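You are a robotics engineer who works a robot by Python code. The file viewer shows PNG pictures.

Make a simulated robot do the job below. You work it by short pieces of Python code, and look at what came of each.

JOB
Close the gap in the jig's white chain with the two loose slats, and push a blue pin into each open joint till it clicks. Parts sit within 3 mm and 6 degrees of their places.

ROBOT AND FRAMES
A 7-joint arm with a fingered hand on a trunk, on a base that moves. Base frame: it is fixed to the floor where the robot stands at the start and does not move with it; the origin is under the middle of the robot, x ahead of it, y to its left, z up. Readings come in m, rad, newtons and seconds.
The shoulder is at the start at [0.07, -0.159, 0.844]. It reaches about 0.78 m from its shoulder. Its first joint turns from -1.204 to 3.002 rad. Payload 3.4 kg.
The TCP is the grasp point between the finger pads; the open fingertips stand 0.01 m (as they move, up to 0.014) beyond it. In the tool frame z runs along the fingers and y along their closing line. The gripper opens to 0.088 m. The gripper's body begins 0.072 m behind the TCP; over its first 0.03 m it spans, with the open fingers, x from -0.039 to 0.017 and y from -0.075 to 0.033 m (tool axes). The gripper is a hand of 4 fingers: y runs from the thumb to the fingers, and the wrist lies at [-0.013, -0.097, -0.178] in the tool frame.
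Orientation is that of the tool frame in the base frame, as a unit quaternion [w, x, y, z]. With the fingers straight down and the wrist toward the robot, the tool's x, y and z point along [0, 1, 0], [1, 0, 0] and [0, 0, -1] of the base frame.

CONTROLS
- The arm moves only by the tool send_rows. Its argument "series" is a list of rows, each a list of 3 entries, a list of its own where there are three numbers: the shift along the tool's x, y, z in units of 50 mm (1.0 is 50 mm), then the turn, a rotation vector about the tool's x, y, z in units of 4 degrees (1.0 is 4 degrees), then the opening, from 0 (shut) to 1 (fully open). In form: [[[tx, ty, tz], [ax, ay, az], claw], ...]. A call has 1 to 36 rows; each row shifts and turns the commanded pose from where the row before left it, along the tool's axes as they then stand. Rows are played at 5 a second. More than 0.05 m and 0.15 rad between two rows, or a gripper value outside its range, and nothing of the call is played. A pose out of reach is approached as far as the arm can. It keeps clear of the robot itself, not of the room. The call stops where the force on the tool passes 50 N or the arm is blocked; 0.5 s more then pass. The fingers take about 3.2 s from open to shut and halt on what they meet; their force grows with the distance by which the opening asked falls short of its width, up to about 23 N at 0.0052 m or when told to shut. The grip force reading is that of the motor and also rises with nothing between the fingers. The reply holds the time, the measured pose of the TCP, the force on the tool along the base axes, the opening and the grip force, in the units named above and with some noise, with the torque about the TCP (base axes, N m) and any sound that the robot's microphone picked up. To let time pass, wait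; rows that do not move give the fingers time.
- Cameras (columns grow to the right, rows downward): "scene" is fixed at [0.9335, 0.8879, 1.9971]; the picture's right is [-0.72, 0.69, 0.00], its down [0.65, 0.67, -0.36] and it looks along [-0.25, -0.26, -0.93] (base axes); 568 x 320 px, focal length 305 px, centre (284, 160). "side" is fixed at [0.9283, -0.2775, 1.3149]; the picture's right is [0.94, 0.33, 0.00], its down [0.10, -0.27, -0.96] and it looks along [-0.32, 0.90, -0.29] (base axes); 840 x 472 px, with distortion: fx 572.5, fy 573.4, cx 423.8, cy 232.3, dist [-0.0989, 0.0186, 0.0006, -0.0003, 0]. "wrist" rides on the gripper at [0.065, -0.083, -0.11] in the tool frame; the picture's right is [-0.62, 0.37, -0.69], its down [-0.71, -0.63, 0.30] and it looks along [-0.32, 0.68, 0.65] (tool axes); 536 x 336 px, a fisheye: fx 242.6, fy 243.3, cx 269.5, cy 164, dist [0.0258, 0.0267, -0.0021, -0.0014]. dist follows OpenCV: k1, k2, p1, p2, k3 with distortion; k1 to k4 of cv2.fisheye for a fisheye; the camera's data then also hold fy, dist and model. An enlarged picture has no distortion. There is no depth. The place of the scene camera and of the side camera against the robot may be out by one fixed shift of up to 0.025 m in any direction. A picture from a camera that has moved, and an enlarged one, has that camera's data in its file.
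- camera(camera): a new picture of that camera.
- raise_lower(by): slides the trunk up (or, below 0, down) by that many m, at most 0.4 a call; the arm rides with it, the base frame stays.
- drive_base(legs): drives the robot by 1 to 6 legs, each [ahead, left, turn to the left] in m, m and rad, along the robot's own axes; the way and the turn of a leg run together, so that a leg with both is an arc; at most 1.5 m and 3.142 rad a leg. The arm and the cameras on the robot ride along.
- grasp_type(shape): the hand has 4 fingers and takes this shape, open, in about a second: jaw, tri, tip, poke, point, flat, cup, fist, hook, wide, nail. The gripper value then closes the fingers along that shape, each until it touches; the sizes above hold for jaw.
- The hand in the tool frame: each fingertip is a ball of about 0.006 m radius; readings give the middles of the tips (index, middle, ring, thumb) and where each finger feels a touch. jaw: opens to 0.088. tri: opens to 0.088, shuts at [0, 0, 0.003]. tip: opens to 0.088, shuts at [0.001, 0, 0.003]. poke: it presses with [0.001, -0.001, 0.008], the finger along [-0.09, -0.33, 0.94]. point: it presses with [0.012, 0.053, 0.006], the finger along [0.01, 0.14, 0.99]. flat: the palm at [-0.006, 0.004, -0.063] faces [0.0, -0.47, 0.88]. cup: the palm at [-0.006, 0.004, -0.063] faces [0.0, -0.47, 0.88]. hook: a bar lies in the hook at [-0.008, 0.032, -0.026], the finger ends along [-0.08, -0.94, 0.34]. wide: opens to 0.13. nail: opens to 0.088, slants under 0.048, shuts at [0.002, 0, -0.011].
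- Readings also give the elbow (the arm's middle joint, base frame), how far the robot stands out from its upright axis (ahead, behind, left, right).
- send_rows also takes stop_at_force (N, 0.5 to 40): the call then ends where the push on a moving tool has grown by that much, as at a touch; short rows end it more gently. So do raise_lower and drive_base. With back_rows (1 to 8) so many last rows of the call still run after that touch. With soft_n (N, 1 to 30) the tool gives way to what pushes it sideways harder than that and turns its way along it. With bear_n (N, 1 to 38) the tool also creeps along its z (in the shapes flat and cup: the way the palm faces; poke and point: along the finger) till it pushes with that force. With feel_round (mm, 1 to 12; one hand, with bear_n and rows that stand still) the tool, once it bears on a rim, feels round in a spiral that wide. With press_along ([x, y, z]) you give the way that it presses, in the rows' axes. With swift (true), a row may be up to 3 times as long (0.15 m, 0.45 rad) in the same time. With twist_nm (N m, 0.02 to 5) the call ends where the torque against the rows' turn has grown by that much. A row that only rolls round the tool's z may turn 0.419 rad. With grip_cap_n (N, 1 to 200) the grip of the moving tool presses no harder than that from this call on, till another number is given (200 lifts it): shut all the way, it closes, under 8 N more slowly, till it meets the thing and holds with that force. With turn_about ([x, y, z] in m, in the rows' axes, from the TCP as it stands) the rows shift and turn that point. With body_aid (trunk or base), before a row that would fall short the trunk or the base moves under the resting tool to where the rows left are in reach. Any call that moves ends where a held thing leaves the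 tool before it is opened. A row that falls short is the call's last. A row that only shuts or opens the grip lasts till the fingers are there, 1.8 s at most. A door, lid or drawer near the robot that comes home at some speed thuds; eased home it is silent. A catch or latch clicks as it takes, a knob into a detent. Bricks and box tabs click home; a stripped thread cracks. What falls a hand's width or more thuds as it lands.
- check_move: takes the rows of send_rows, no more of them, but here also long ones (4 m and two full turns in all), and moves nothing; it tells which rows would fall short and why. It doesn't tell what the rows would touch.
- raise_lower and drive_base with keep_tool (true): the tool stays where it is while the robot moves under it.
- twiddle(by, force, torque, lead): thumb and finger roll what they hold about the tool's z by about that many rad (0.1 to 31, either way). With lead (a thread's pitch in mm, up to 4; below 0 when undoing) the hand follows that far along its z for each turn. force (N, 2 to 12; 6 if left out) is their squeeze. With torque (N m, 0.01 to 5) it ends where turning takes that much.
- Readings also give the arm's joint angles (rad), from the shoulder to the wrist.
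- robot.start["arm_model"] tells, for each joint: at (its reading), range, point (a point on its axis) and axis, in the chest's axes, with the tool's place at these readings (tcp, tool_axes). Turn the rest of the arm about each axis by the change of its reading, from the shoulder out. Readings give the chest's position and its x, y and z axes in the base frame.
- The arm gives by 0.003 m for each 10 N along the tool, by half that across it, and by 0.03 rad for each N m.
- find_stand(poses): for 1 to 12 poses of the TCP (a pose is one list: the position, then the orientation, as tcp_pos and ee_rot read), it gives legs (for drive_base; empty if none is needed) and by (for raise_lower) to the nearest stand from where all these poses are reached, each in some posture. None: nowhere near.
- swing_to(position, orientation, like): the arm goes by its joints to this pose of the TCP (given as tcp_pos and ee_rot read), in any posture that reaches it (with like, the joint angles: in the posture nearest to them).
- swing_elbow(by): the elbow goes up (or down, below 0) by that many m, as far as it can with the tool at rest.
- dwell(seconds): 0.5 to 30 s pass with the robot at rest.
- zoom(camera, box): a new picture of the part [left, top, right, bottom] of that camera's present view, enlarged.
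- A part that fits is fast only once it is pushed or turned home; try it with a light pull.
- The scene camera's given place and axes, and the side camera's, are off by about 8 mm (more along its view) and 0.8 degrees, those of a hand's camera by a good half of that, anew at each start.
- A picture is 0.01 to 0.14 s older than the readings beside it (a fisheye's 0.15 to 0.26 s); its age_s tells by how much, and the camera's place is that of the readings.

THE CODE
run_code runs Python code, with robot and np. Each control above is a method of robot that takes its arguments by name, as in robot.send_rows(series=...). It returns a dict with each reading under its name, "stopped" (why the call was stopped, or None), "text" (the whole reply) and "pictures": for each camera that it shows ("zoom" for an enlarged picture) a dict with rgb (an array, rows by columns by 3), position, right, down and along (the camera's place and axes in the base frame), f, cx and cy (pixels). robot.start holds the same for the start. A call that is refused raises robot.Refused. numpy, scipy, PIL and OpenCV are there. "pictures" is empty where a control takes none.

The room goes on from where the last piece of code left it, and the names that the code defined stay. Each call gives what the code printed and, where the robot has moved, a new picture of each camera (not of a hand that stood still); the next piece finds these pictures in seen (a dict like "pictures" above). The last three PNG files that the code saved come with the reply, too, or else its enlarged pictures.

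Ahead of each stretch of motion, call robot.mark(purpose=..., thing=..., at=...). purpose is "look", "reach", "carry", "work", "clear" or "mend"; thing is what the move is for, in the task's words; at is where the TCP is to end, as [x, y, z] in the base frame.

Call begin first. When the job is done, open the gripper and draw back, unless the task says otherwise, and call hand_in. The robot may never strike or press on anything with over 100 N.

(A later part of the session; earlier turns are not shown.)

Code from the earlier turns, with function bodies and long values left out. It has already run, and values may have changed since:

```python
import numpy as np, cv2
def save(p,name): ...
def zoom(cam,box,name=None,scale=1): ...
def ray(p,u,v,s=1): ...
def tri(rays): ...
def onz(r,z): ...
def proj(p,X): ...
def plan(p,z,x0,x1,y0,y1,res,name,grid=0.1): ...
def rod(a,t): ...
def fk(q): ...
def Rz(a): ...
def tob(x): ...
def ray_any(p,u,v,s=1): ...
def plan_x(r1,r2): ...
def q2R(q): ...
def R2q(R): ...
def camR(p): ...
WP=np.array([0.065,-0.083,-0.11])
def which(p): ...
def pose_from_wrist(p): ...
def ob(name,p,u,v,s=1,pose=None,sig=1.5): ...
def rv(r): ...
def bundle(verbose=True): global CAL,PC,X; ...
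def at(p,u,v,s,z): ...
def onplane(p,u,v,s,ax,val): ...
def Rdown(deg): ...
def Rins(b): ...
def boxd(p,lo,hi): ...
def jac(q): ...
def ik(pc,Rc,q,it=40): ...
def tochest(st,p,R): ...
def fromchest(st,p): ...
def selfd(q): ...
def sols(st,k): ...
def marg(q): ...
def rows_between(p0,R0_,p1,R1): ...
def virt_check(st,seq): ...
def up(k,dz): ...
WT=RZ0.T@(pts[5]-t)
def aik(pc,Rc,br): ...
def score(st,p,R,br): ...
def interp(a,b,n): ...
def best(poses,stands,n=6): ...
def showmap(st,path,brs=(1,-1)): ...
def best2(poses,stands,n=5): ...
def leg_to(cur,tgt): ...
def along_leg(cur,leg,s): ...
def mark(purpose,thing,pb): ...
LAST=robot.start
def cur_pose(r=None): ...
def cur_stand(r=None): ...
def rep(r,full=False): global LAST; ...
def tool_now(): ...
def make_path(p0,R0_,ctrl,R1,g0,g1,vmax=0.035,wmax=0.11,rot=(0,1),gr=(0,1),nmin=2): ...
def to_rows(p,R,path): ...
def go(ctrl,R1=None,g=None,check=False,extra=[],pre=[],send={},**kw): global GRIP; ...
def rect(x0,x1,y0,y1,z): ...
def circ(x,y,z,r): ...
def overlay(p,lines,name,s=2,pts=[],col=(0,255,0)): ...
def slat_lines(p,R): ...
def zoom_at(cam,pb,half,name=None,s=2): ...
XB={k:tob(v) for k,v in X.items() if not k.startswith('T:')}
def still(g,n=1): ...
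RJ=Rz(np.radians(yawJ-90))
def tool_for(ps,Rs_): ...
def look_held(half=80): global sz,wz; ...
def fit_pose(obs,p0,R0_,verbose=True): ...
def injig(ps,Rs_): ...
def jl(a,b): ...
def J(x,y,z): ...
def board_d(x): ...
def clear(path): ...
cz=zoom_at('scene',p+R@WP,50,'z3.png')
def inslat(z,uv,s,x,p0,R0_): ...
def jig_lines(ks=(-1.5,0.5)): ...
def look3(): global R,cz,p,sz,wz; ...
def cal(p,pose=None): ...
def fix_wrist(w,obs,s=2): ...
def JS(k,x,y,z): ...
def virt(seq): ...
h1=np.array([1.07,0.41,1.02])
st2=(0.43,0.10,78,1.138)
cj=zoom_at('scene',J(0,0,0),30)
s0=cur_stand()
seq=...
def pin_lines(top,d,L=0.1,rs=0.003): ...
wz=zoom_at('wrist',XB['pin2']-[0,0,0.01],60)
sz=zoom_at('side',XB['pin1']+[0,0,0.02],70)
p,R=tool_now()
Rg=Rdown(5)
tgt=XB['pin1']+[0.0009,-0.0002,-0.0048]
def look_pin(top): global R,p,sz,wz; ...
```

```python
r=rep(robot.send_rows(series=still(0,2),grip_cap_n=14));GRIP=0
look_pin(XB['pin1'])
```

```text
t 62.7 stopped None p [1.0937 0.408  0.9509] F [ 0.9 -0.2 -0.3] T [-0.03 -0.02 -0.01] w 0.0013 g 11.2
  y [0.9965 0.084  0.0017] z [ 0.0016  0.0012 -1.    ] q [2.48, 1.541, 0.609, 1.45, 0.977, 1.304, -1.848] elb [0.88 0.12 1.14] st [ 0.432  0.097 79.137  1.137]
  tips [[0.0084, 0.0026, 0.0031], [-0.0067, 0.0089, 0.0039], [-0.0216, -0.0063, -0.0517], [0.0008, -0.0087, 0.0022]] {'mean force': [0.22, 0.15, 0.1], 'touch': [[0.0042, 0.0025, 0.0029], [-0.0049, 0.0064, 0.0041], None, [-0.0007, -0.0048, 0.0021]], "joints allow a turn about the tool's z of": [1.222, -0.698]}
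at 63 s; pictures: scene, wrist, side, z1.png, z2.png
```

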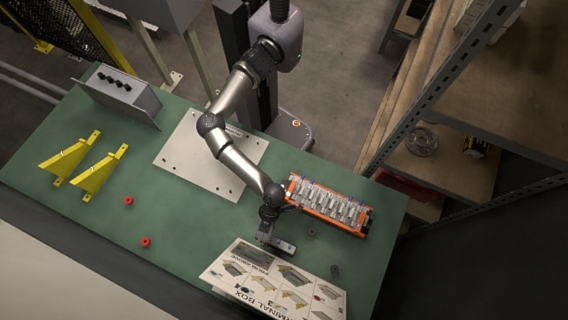

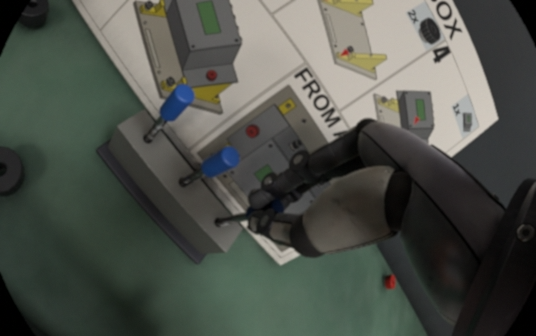

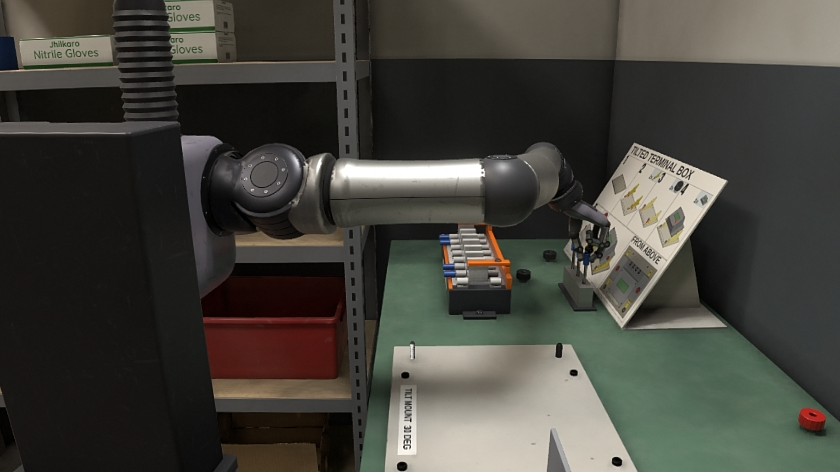

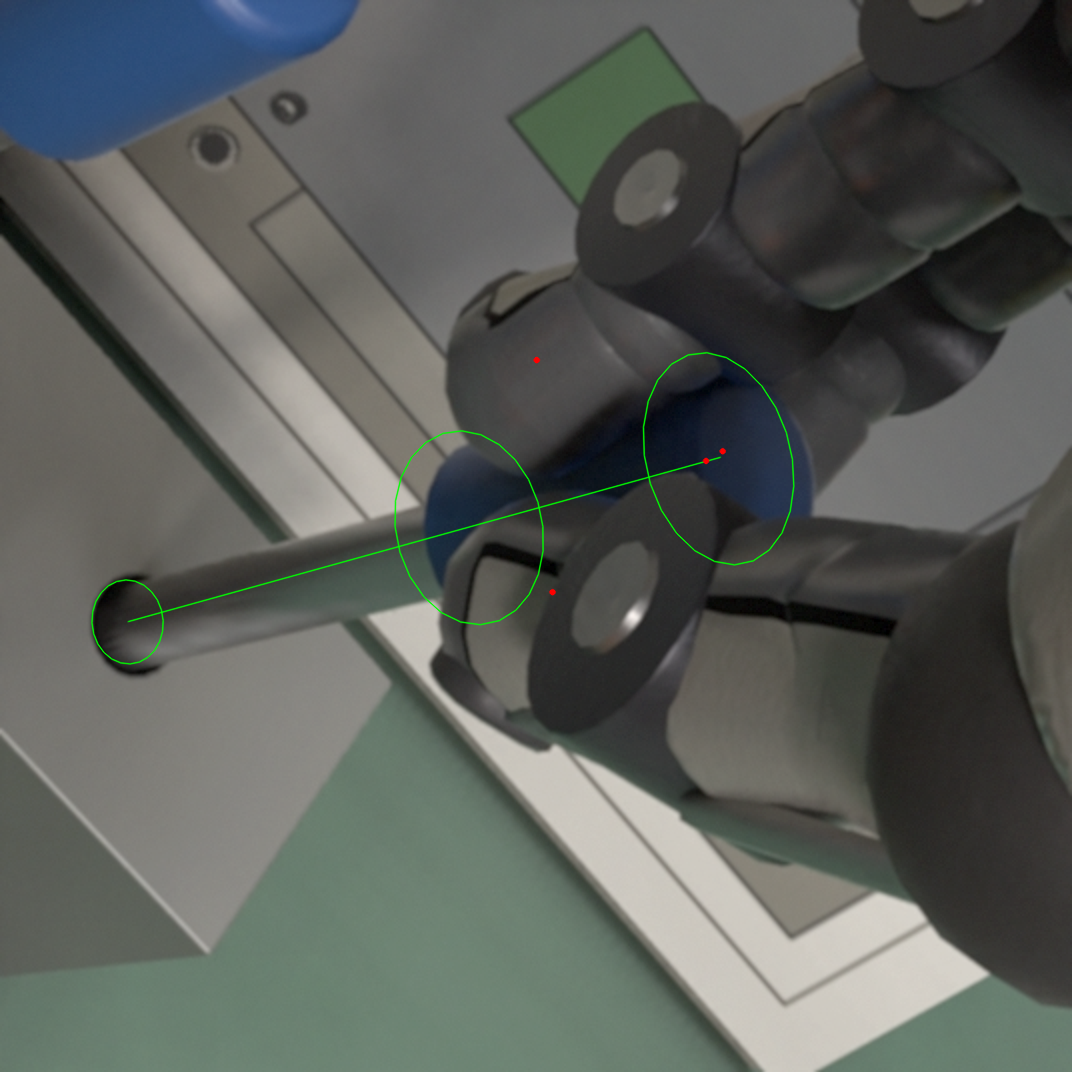

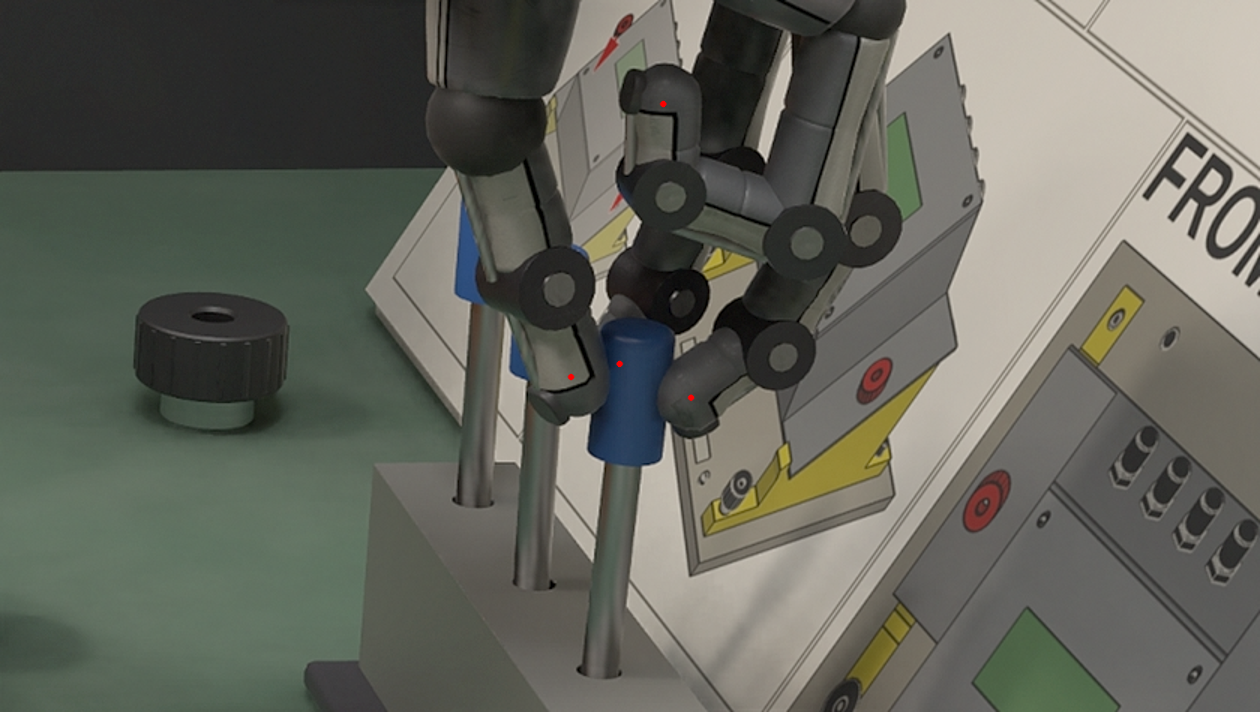

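```python
mark('carry','first blue pin',J(-130,-38.1,7.2))
r=go([p+[0,0,0.034]],R,vmax=0.012)
look_pin(XB['pin1']+[0,0,0.034])
```

```text
t 64.1 stopped None p [1.0934 0.4079 0.9844] F [-0.  -0.6 -0.9] T [-0.04 -0.04 -0.01] w 0.0013 g 9.6
  y [0.9965 0.084  0.0017] z [ 0.0016  0.0012 -1.    ] q [2.534, 1.538, 0.656, 1.445, 0.984, 1.386, -1.909] elb [0.88 0.12 1.15] st [ 0.432  0.097 79.137  1.137]
  tips [[0.0061, -0.0022, 0.0021], [-0.006, 0.0101, 0.0042], [-0.0214, -0.0043, -0.0551], [-0.0001, -0.0073, 0.002]] {'touch': [[0.0048, 0.0013, 0.0024], [-0.0036, 0.0078, 0.0053], None, [-0.0008, -0.0037, 0.002]], "joints allow a turn about the tool's z of": [1.222, -0.698]}
  rows 4 now [1.0945 0.4088 0.984 ] err mm [ 0.6  0.1 -0.1] deg [-0.07 -0.09 -0.02]
at 64 s; pictures: scene, wrist, side, z1.png, z2.png
```

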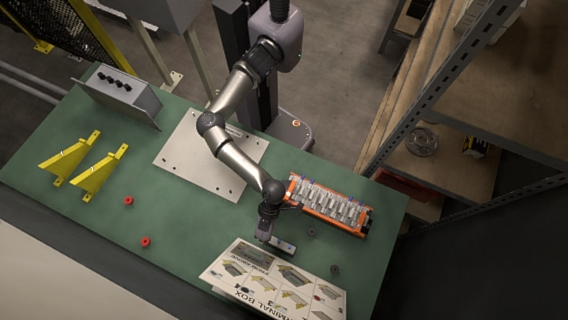

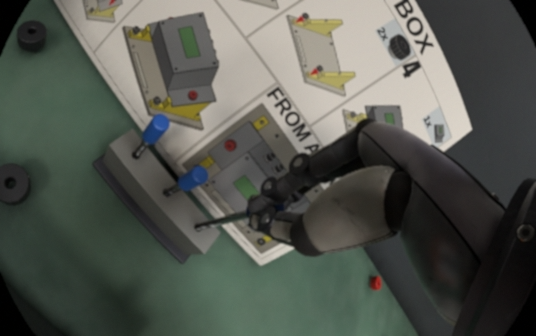

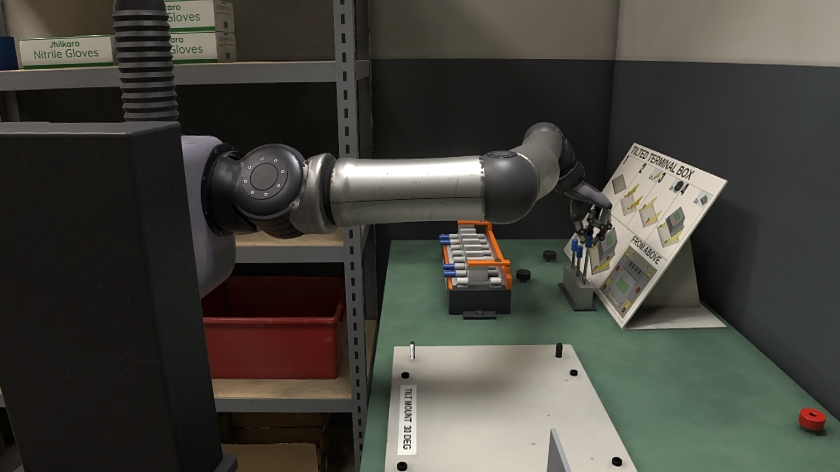

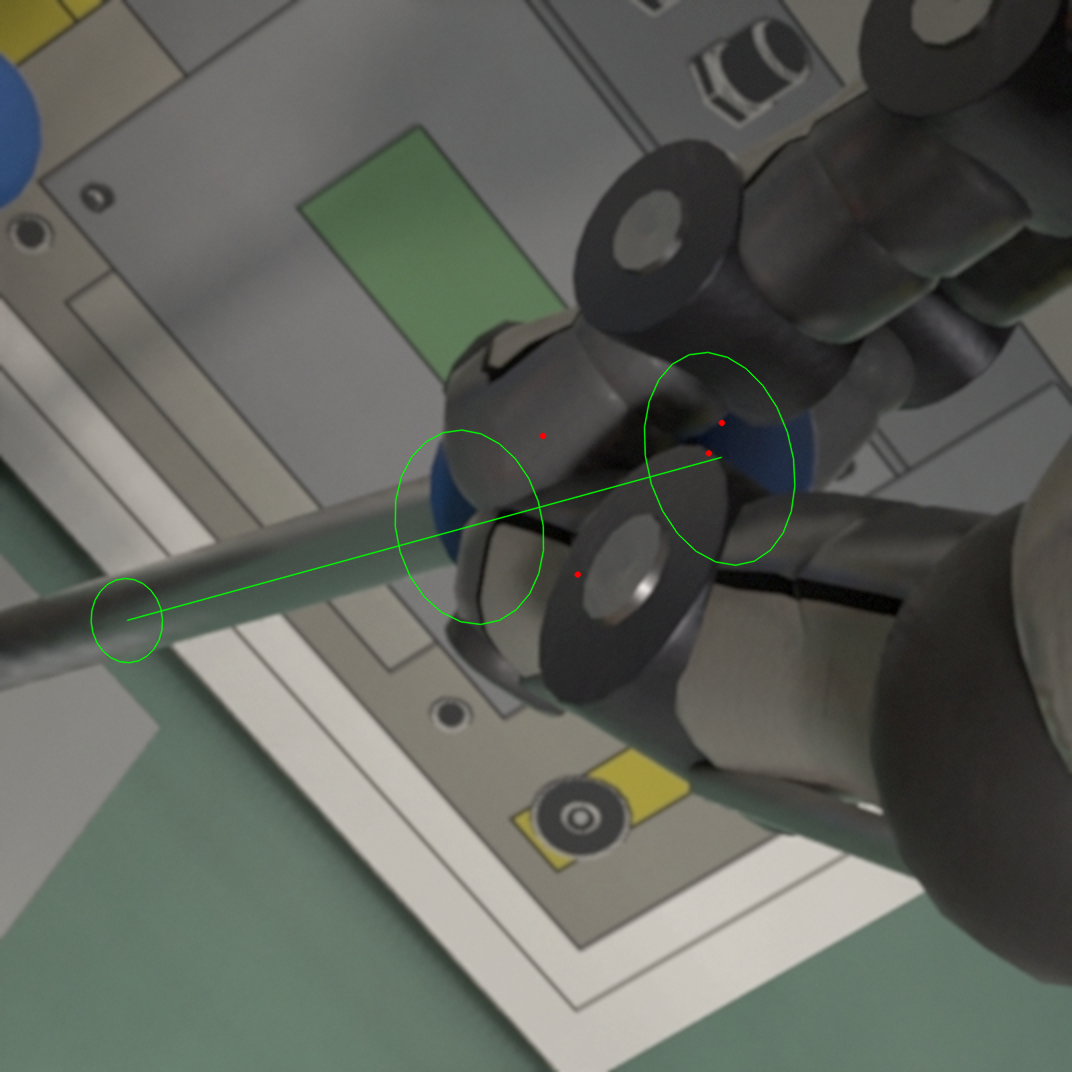

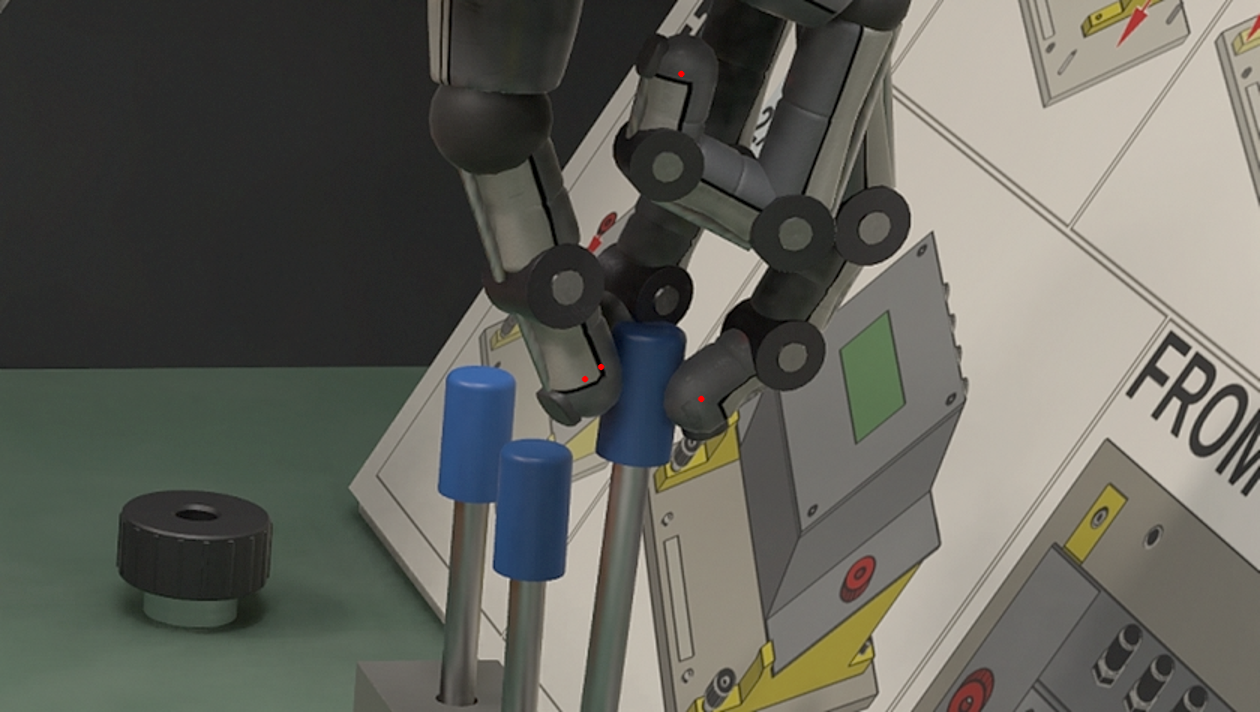

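```python
r=rep(robot.dwell(seconds=1.0))
look_pin(XB['pin1']+[0,0,0.034])
```

```text
t 65.1 stopped None p [1.0932 0.408  0.9846] F [-0.3 -0.2  0.1] T [ 0.02 -0.05 -0.01] w 0.0013 g 10.2
  y [0.9965 0.084  0.0017] z [ 0.0016  0.0012 -1.    ] q [2.536, 1.536, 0.656, 1.445, 0.984, 1.386, -1.909] elb [0.88 0.12 1.15] st [ 0.432  0.097 79.137  1.137]
  tips [[0.0065, -0.0028, 0.0002], [-0.0074, 0.0103, 0.0042], [-0.0214, -0.0043, -0.0551], [-0.0014, -0.0068, 0.0026]] {'mean force': [0.41, -0.08, -0.13], 'touch': [[0.004, 0.0002, 0.0051], [-0.0057, 0.0072, 0.0049], None, [-0.0018, -0.0025, 0.0022]]}
at 65 s; pictures: scene, wrist, side, z1.png, z2.png
```

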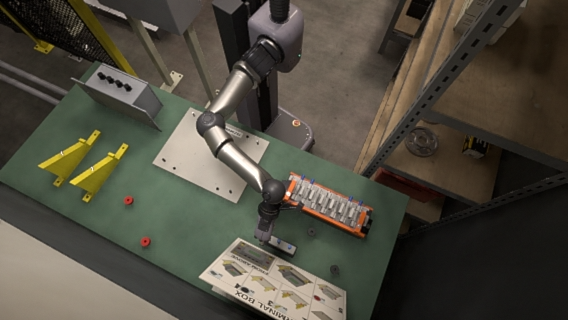

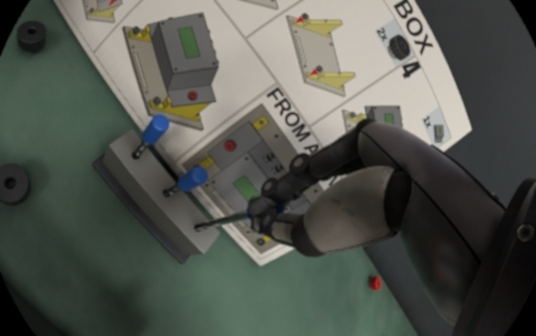

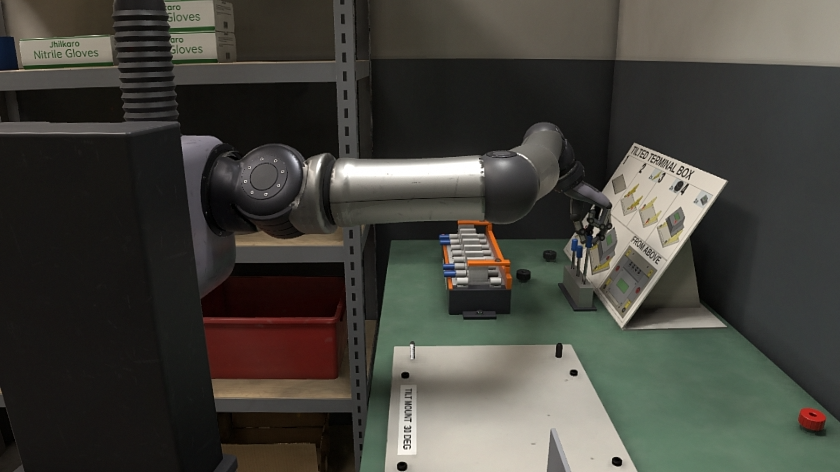

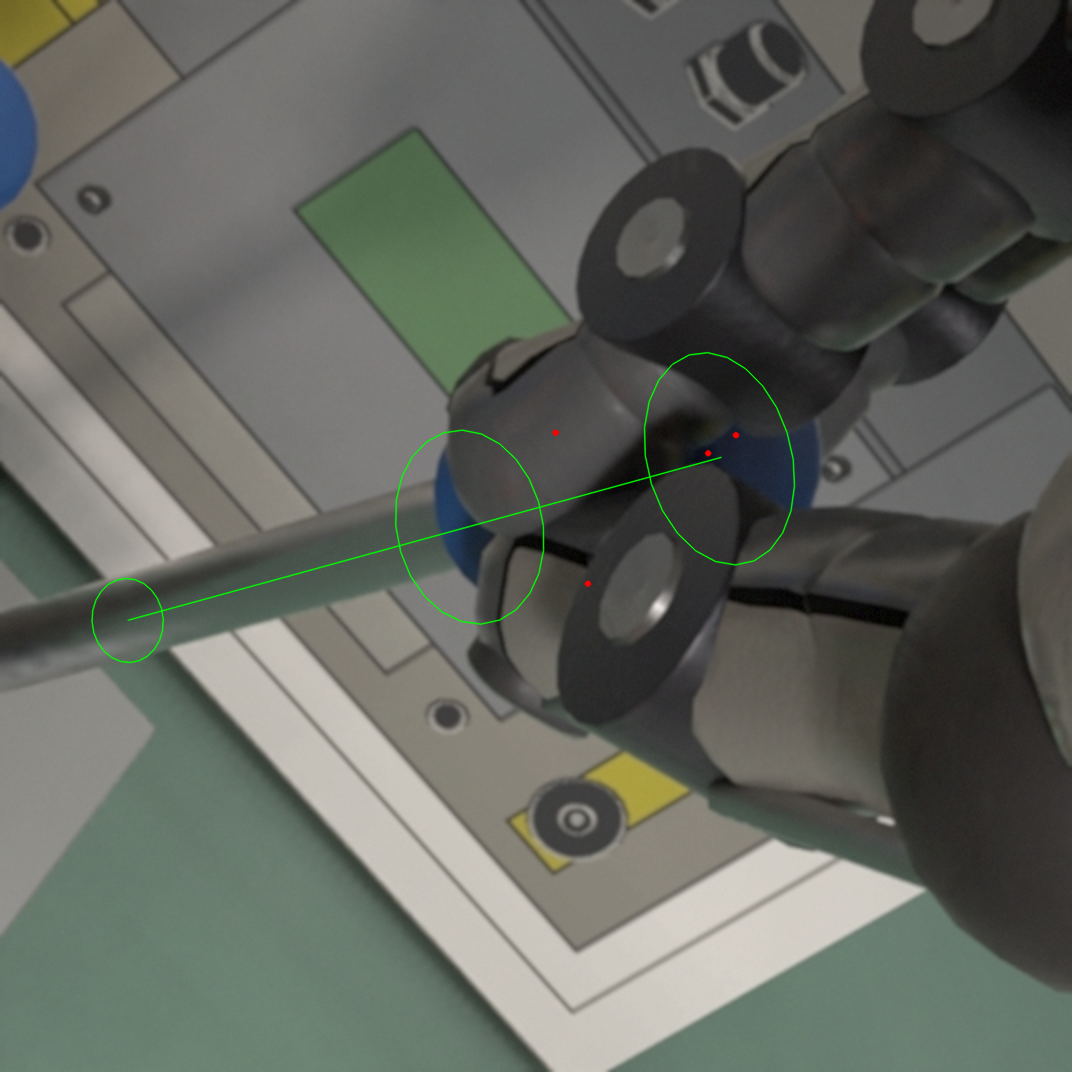

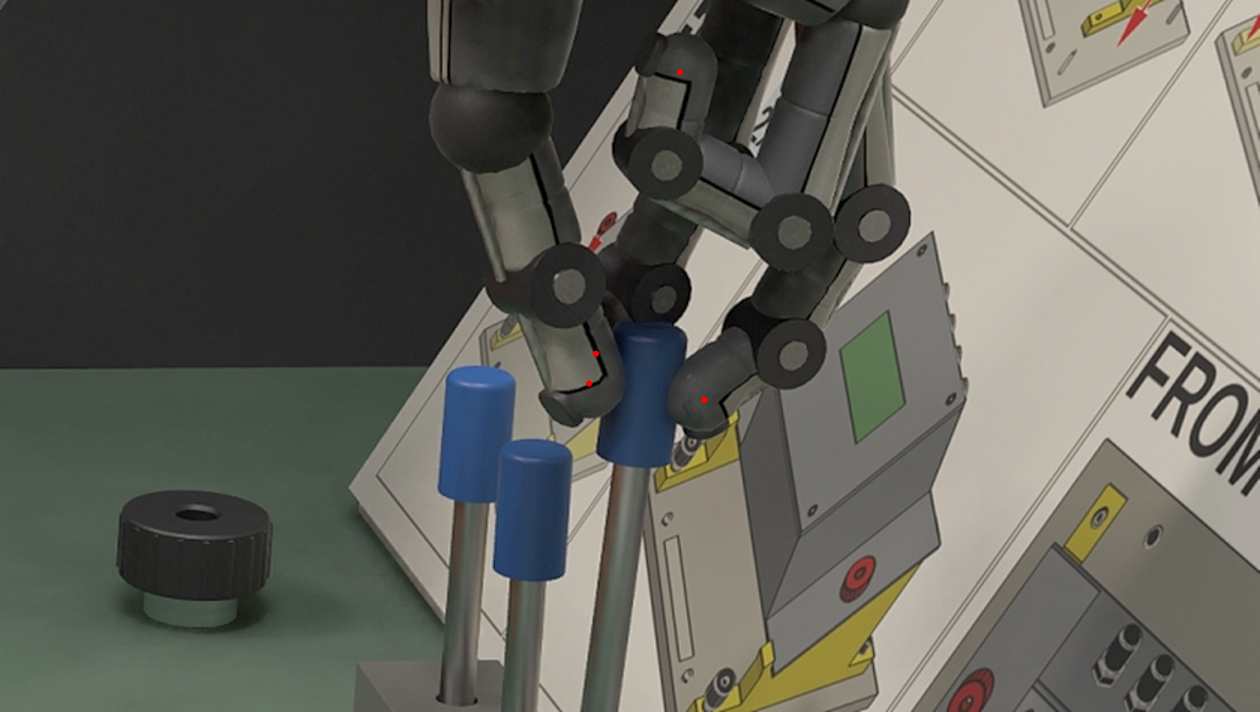

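```python
r=go([p+[0,0,0.028]],R,vmax=0.012)
p,R=tool_now()
wz=zoom_at('wrist',p+R@[0,0,0.045],50);overlay(wz,[],'z1.png')
sz=zoom_at('side',p+R@[0,0,0.045],60);overlay(sz,[],'z2.png',1.5)
```

```text
t 66.6 stopped None p [1.0933 0.4061 1.0139] F [-0.3 -1.1 -0.8] T [-0.    0.02 -0.03] w 0.0004 g 10.0
  y [0.9965 0.084  0.0006] z [ 0.0004  0.0028 -1.    ] q [2.578, 1.52, 0.691, 1.431, 0.997, 1.449, -1.958] elb [0.88 0.12 1.15] st [ 0.432  0.097 79.137  1.137]
  tips [[0.0062, -0.0013, 0.003], [-0.0093, 0.0093, 0.0037], [-0.0214, -0.0043, -0.0551], [0.0004, -0.0073, 0.002]] {'touch': [[0.0054, 0.0011, 0.0064], [-0.006, 0.0068, 0.0062], None, [0.0011, -0.0032, 0.0023]], "joints allow a turn about the tool's z of": [1.222, -0.698]}
  rows 4 now [1.0937 0.4088 1.0127] err mm [-0.5 -0.2  0.5] deg [0.14 0.19 0.03]
at 67 s; pictures: scene, wrist, side, z1.png, z2.png
```

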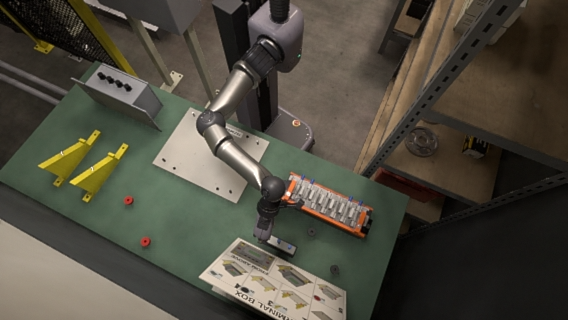

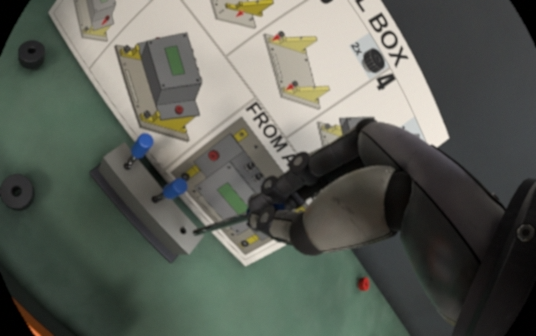

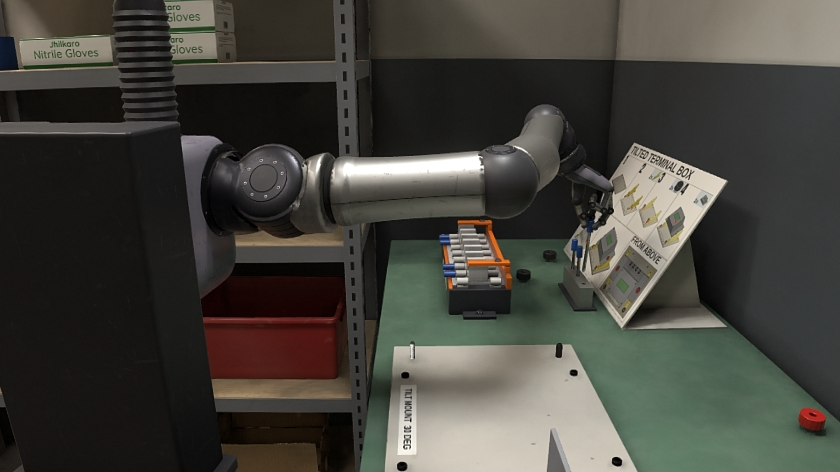

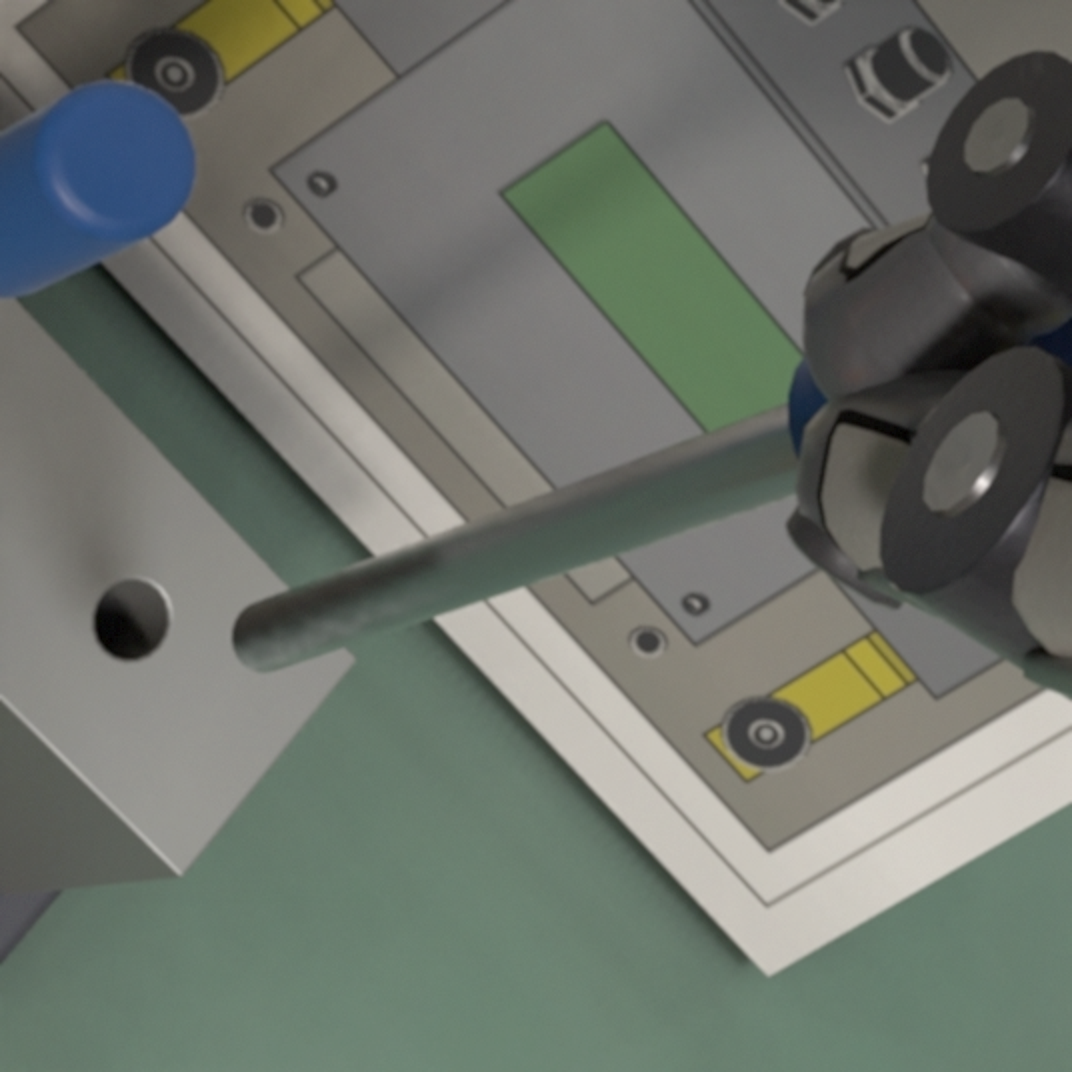

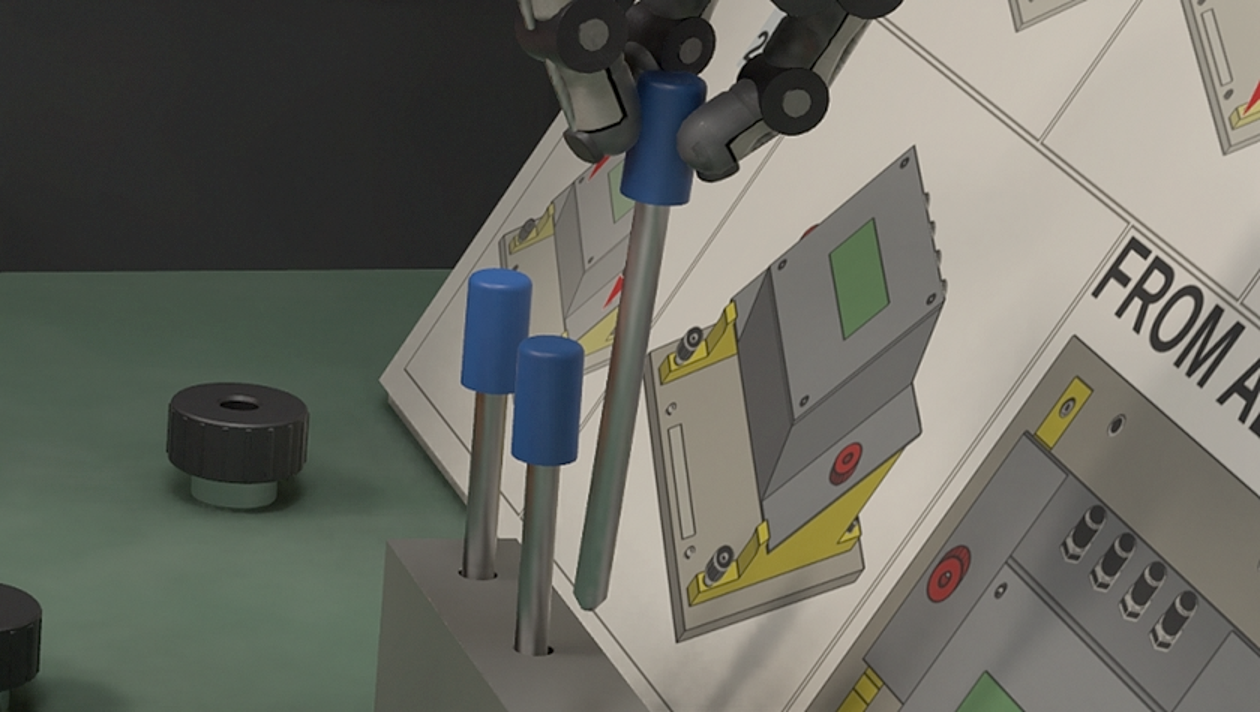

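```python
def plane_of(z,a,b,s):
    o,d1=ray_any(cal(z),*map(float,a),s);_,d2=ray_any(cal(z),*map(float,b),s);n=np.cross(d1,d2);return o,n/np.linalg.norm(n)
def hit(z,uv,s,pl):
    o,d=ray_any(cal(z),*map(float,uv),s);return o+d*((pl[0]-o)@pl[1])/(d@pl[1])
pl=plane_of(wz,(265,638),(780,448),2)
top=hit(sz,(672,78),1.5,pl);tip=hit(sz,(588,607),1.5,pl)
PL=np.linalg.norm(tip-top);PIN=(R.T@(tip-p),R.T@(tip-top)/PL);print(PL,R.T@(top-p),PIN)
def align(a,b):
    c=np.cross(a,b);n=np.linalg.norm(c);return rv(c/max(n,1e-12)*np.arctan2(n,a@b))
def tool_for_pin(tipw,R0_,d=None):
    d=RJ[:,0] if d is None else d;R1=align(R0_@PIN[1],d)@R0_;return tipw-R1@PIN[0],R1
tgt,Rt=tool_for_pin(J(-59,-38.1,13),Rins(36));print(tgt)
ctrl=[p+[-0.04,-0.005,0.03],[0.80,0.47,1.045],[tgt[0],tgt[1],0.99],tgt]
path=go(ctrl,Rt,check=True,rot=(0.03,0.85),wmax=0.14)
for pp,RR,g in path: print(pp.round(3),'tip',(pp+RR@PIN[0]).round(3),'cam',(pp+RR@WP).round(3),'wr',(pp+RR@WT).round(3))
```

```text
0.09886580750588661 [-0.0016  0.0038 -0.0068] (array([-0.0032, -0.0041,  0.0918]), array([-0.0171, -0.08  ,  0.9967]))
[0.7435 0.5008 0.9172]
23 every row is in reach
[1.084 0.408 1.019] tip [1.08  0.405 0.927] cam [0.995 0.465 1.129] wr [0.988 0.387 1.196]
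[1.063 0.409 1.028] tip [1.06  0.404 0.936] cam [0.972 0.466 1.136] wr [0.966 0.389 1.205]
[1.031 0.414 1.036] tip [1.033 0.402 0.945] cam [0.931 0.471 1.135] wr [0.927 0.398 1.21 ]
[1.007 0.418 1.039] tip [1.016 0.399 0.95 ] cam [0.897 0.473 1.128] wr [0.896 0.407 1.209]
[0.989 0.422 1.041] tip [1.004 0.396 0.954] cam [0.869 0.474 1.12 ] wr [0.869 0.415 1.205]
[0.972 0.426 1.042] tip [0.994 0.394 0.959] cam [0.843 0.472 1.11 ] wr [0.845 0.421 1.2  ]
[0.956 0.429 1.043] tip [0.986 0.393 0.964] cam [0.821 0.469 1.1  ] wr [0.822 0.426 1.195]
[0.942 0.433 1.044] tip [0.979 0.394 0.969] cam [0.8   0.464 1.09 ] wr [0.8   0.429 1.188]
[0.928 0.437 1.044] tip [0.973 0.395 0.975] cam [0.781 0.457 1.081] wr [0.779 0.431 1.181]
[0.914 0.44  1.044] tip [0.967 0.397 0.982] cam [0.765 0.45  1.072] wr [0.759 0.432 1.174]
[0.901 0.444 1.044] tip [0.96  0.401 0.988] cam [0.749 0.441 1.063] wr [0.739 0.432 1.166]
[0.887 0.448 1.043] tip [0.953 0.406 0.995] cam [0.736 0.432 1.056] wr [0.721 0.43  1.159]
[0.873 0.451 1.043] tip [0.946 0.413 1.001] cam [0.724 0.422 1.049] wr [0.703 0.428 1.151]
[0.859 0.455 1.042] tip [0.937 0.421 1.008] cam [0.713 0.412 1.044] wr [0.686 0.425 1.143]
[0.844 0.46  1.041] tip [0.927 0.43  1.013] cam [0.703 0.403 1.039] wr [0.669 0.421 1.136]
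[0.828 0.464 1.038] tip [0.915 0.441 1.018] cam [0.693 0.394 1.035] wr [0.653 0.417 1.129]
[0.811 0.47  1.035] tip [0.901 0.453 1.021] cam [0.684 0.387 1.032] wr [0.636 0.413 1.121]
[0.792 0.477 1.029] tip [0.883 0.467 1.021] cam [0.673 0.382 1.028] wr [0.618 0.411 1.111]
[0.769 0.487 1.015] tip [0.861 0.486 1.012] cam [0.659 0.381 1.016] wr [0.598 0.412 1.094]
[0.753 0.496 0.986] tip [0.845 0.499 0.985] cam [0.648 0.385 0.988] wr [0.583 0.416 1.063]
[0.745 0.5   0.952] tip [0.837 0.503 0.951] cam [0.641 0.389 0.955] wr [0.576 0.42  1.03 ]
[0.744 0.501 0.929] tip [0.836 0.504 0.928] cam [0.639 0.39  0.932] wr [0.574 0.421 1.006]
[0.743 0.501 0.917] tip [0.835 0.504 0.917] cam [0.639 0.39  0.92 ] wr [0.574 0.421 0.995]
at 67 s; pictures: scene, wrist, side
```

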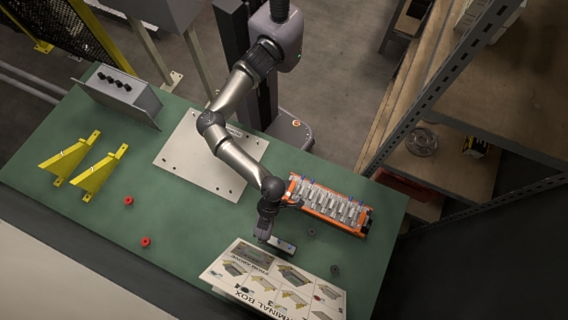

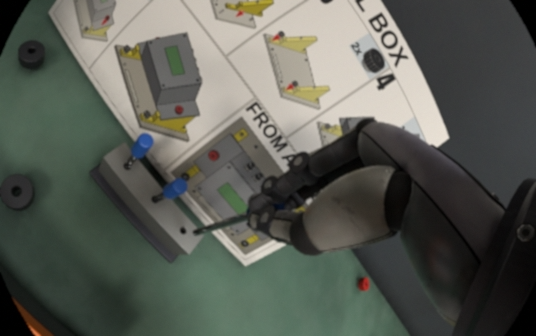

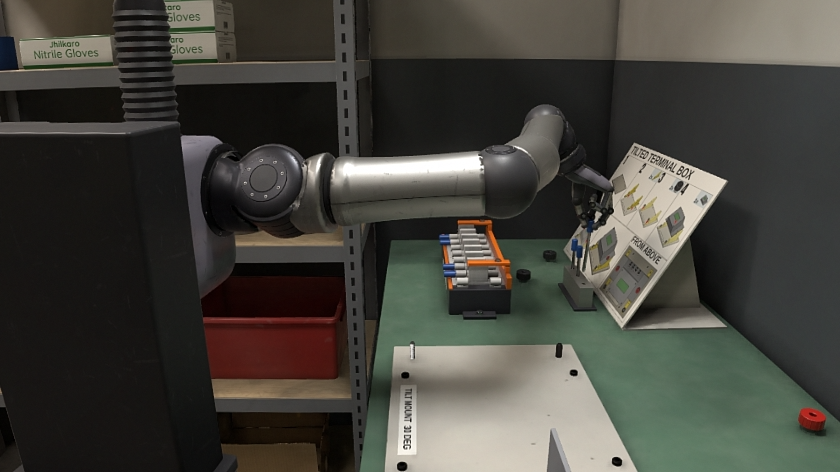

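```python
tgt,Rt=tool_for_pin(J(-62,-38.1,13),Rins(36))
ctrl=[p+[-0.04,-0.005,0.03],[0.80,0.47,1.045],[tgt[0],tgt[1],0.99],tgt]
mark('carry','first blue pin',tgt)
r=go(ctrl,Rt,rot=(0.03,0.85),wmax=0.13,vmax=0.03)
def look_ins(lines=True):
    global wz,sz,cz,p,R
    p,R=tool_now();tip=p+R@PIN[0];d=R@PIN[1];L=pin_lines(tip-PL*d,d,PL)[:3] if lines else []
    c=tip-0.04*d
    wz=zoom_at('wrist',tip-0.025*d,42);overlay(wz,L,'z1.png')
    sz=zoom_at('side',c,40);overlay(sz,L,'z2.png',1.5)
    cz=zoom_at('scene',c,36);overlay(cz,L,'z3.png',2)
look_ins()
```

```text
t 72.2 stopped None p [0.74   0.4997 0.9185] F [-0.  -0.1 -0.1] T [-0.03  0.01  0.01] w 0.0003 g 13.1
  y [-0.0794  0.8054 -0.5874] z [ 0.9966  0.0517 -0.0637] q [2.011, 0.387, 0.55, 2.166, 0.782, 1.656, -2.503] elb [0.74 0.36 1.23] st [ 0.432  0.097 79.137  1.138]
  tips [[0.0076, -0.0001, 0.0032], [-0.0073, 0.0109, 0.0055], [-0.0214, -0.0043, -0.0551], [0.0008, -0.0052, 0.0019]] {'touch': [None, [-0.0055, 0.0077, 0.0041], None, [0.0021, -0.0026, 0.0016]], "joints allow a turn about the tool's z of": [1.745, -0.524]}
  rows 25 now [0.7407 0.5007 0.9165] err mm [ 0.2 -0.1 -0.7] deg [-0.15  0.11  0.24]
at 72 s; pictures: scene, wrist, side, z1.png, z2.png, z3.png
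```

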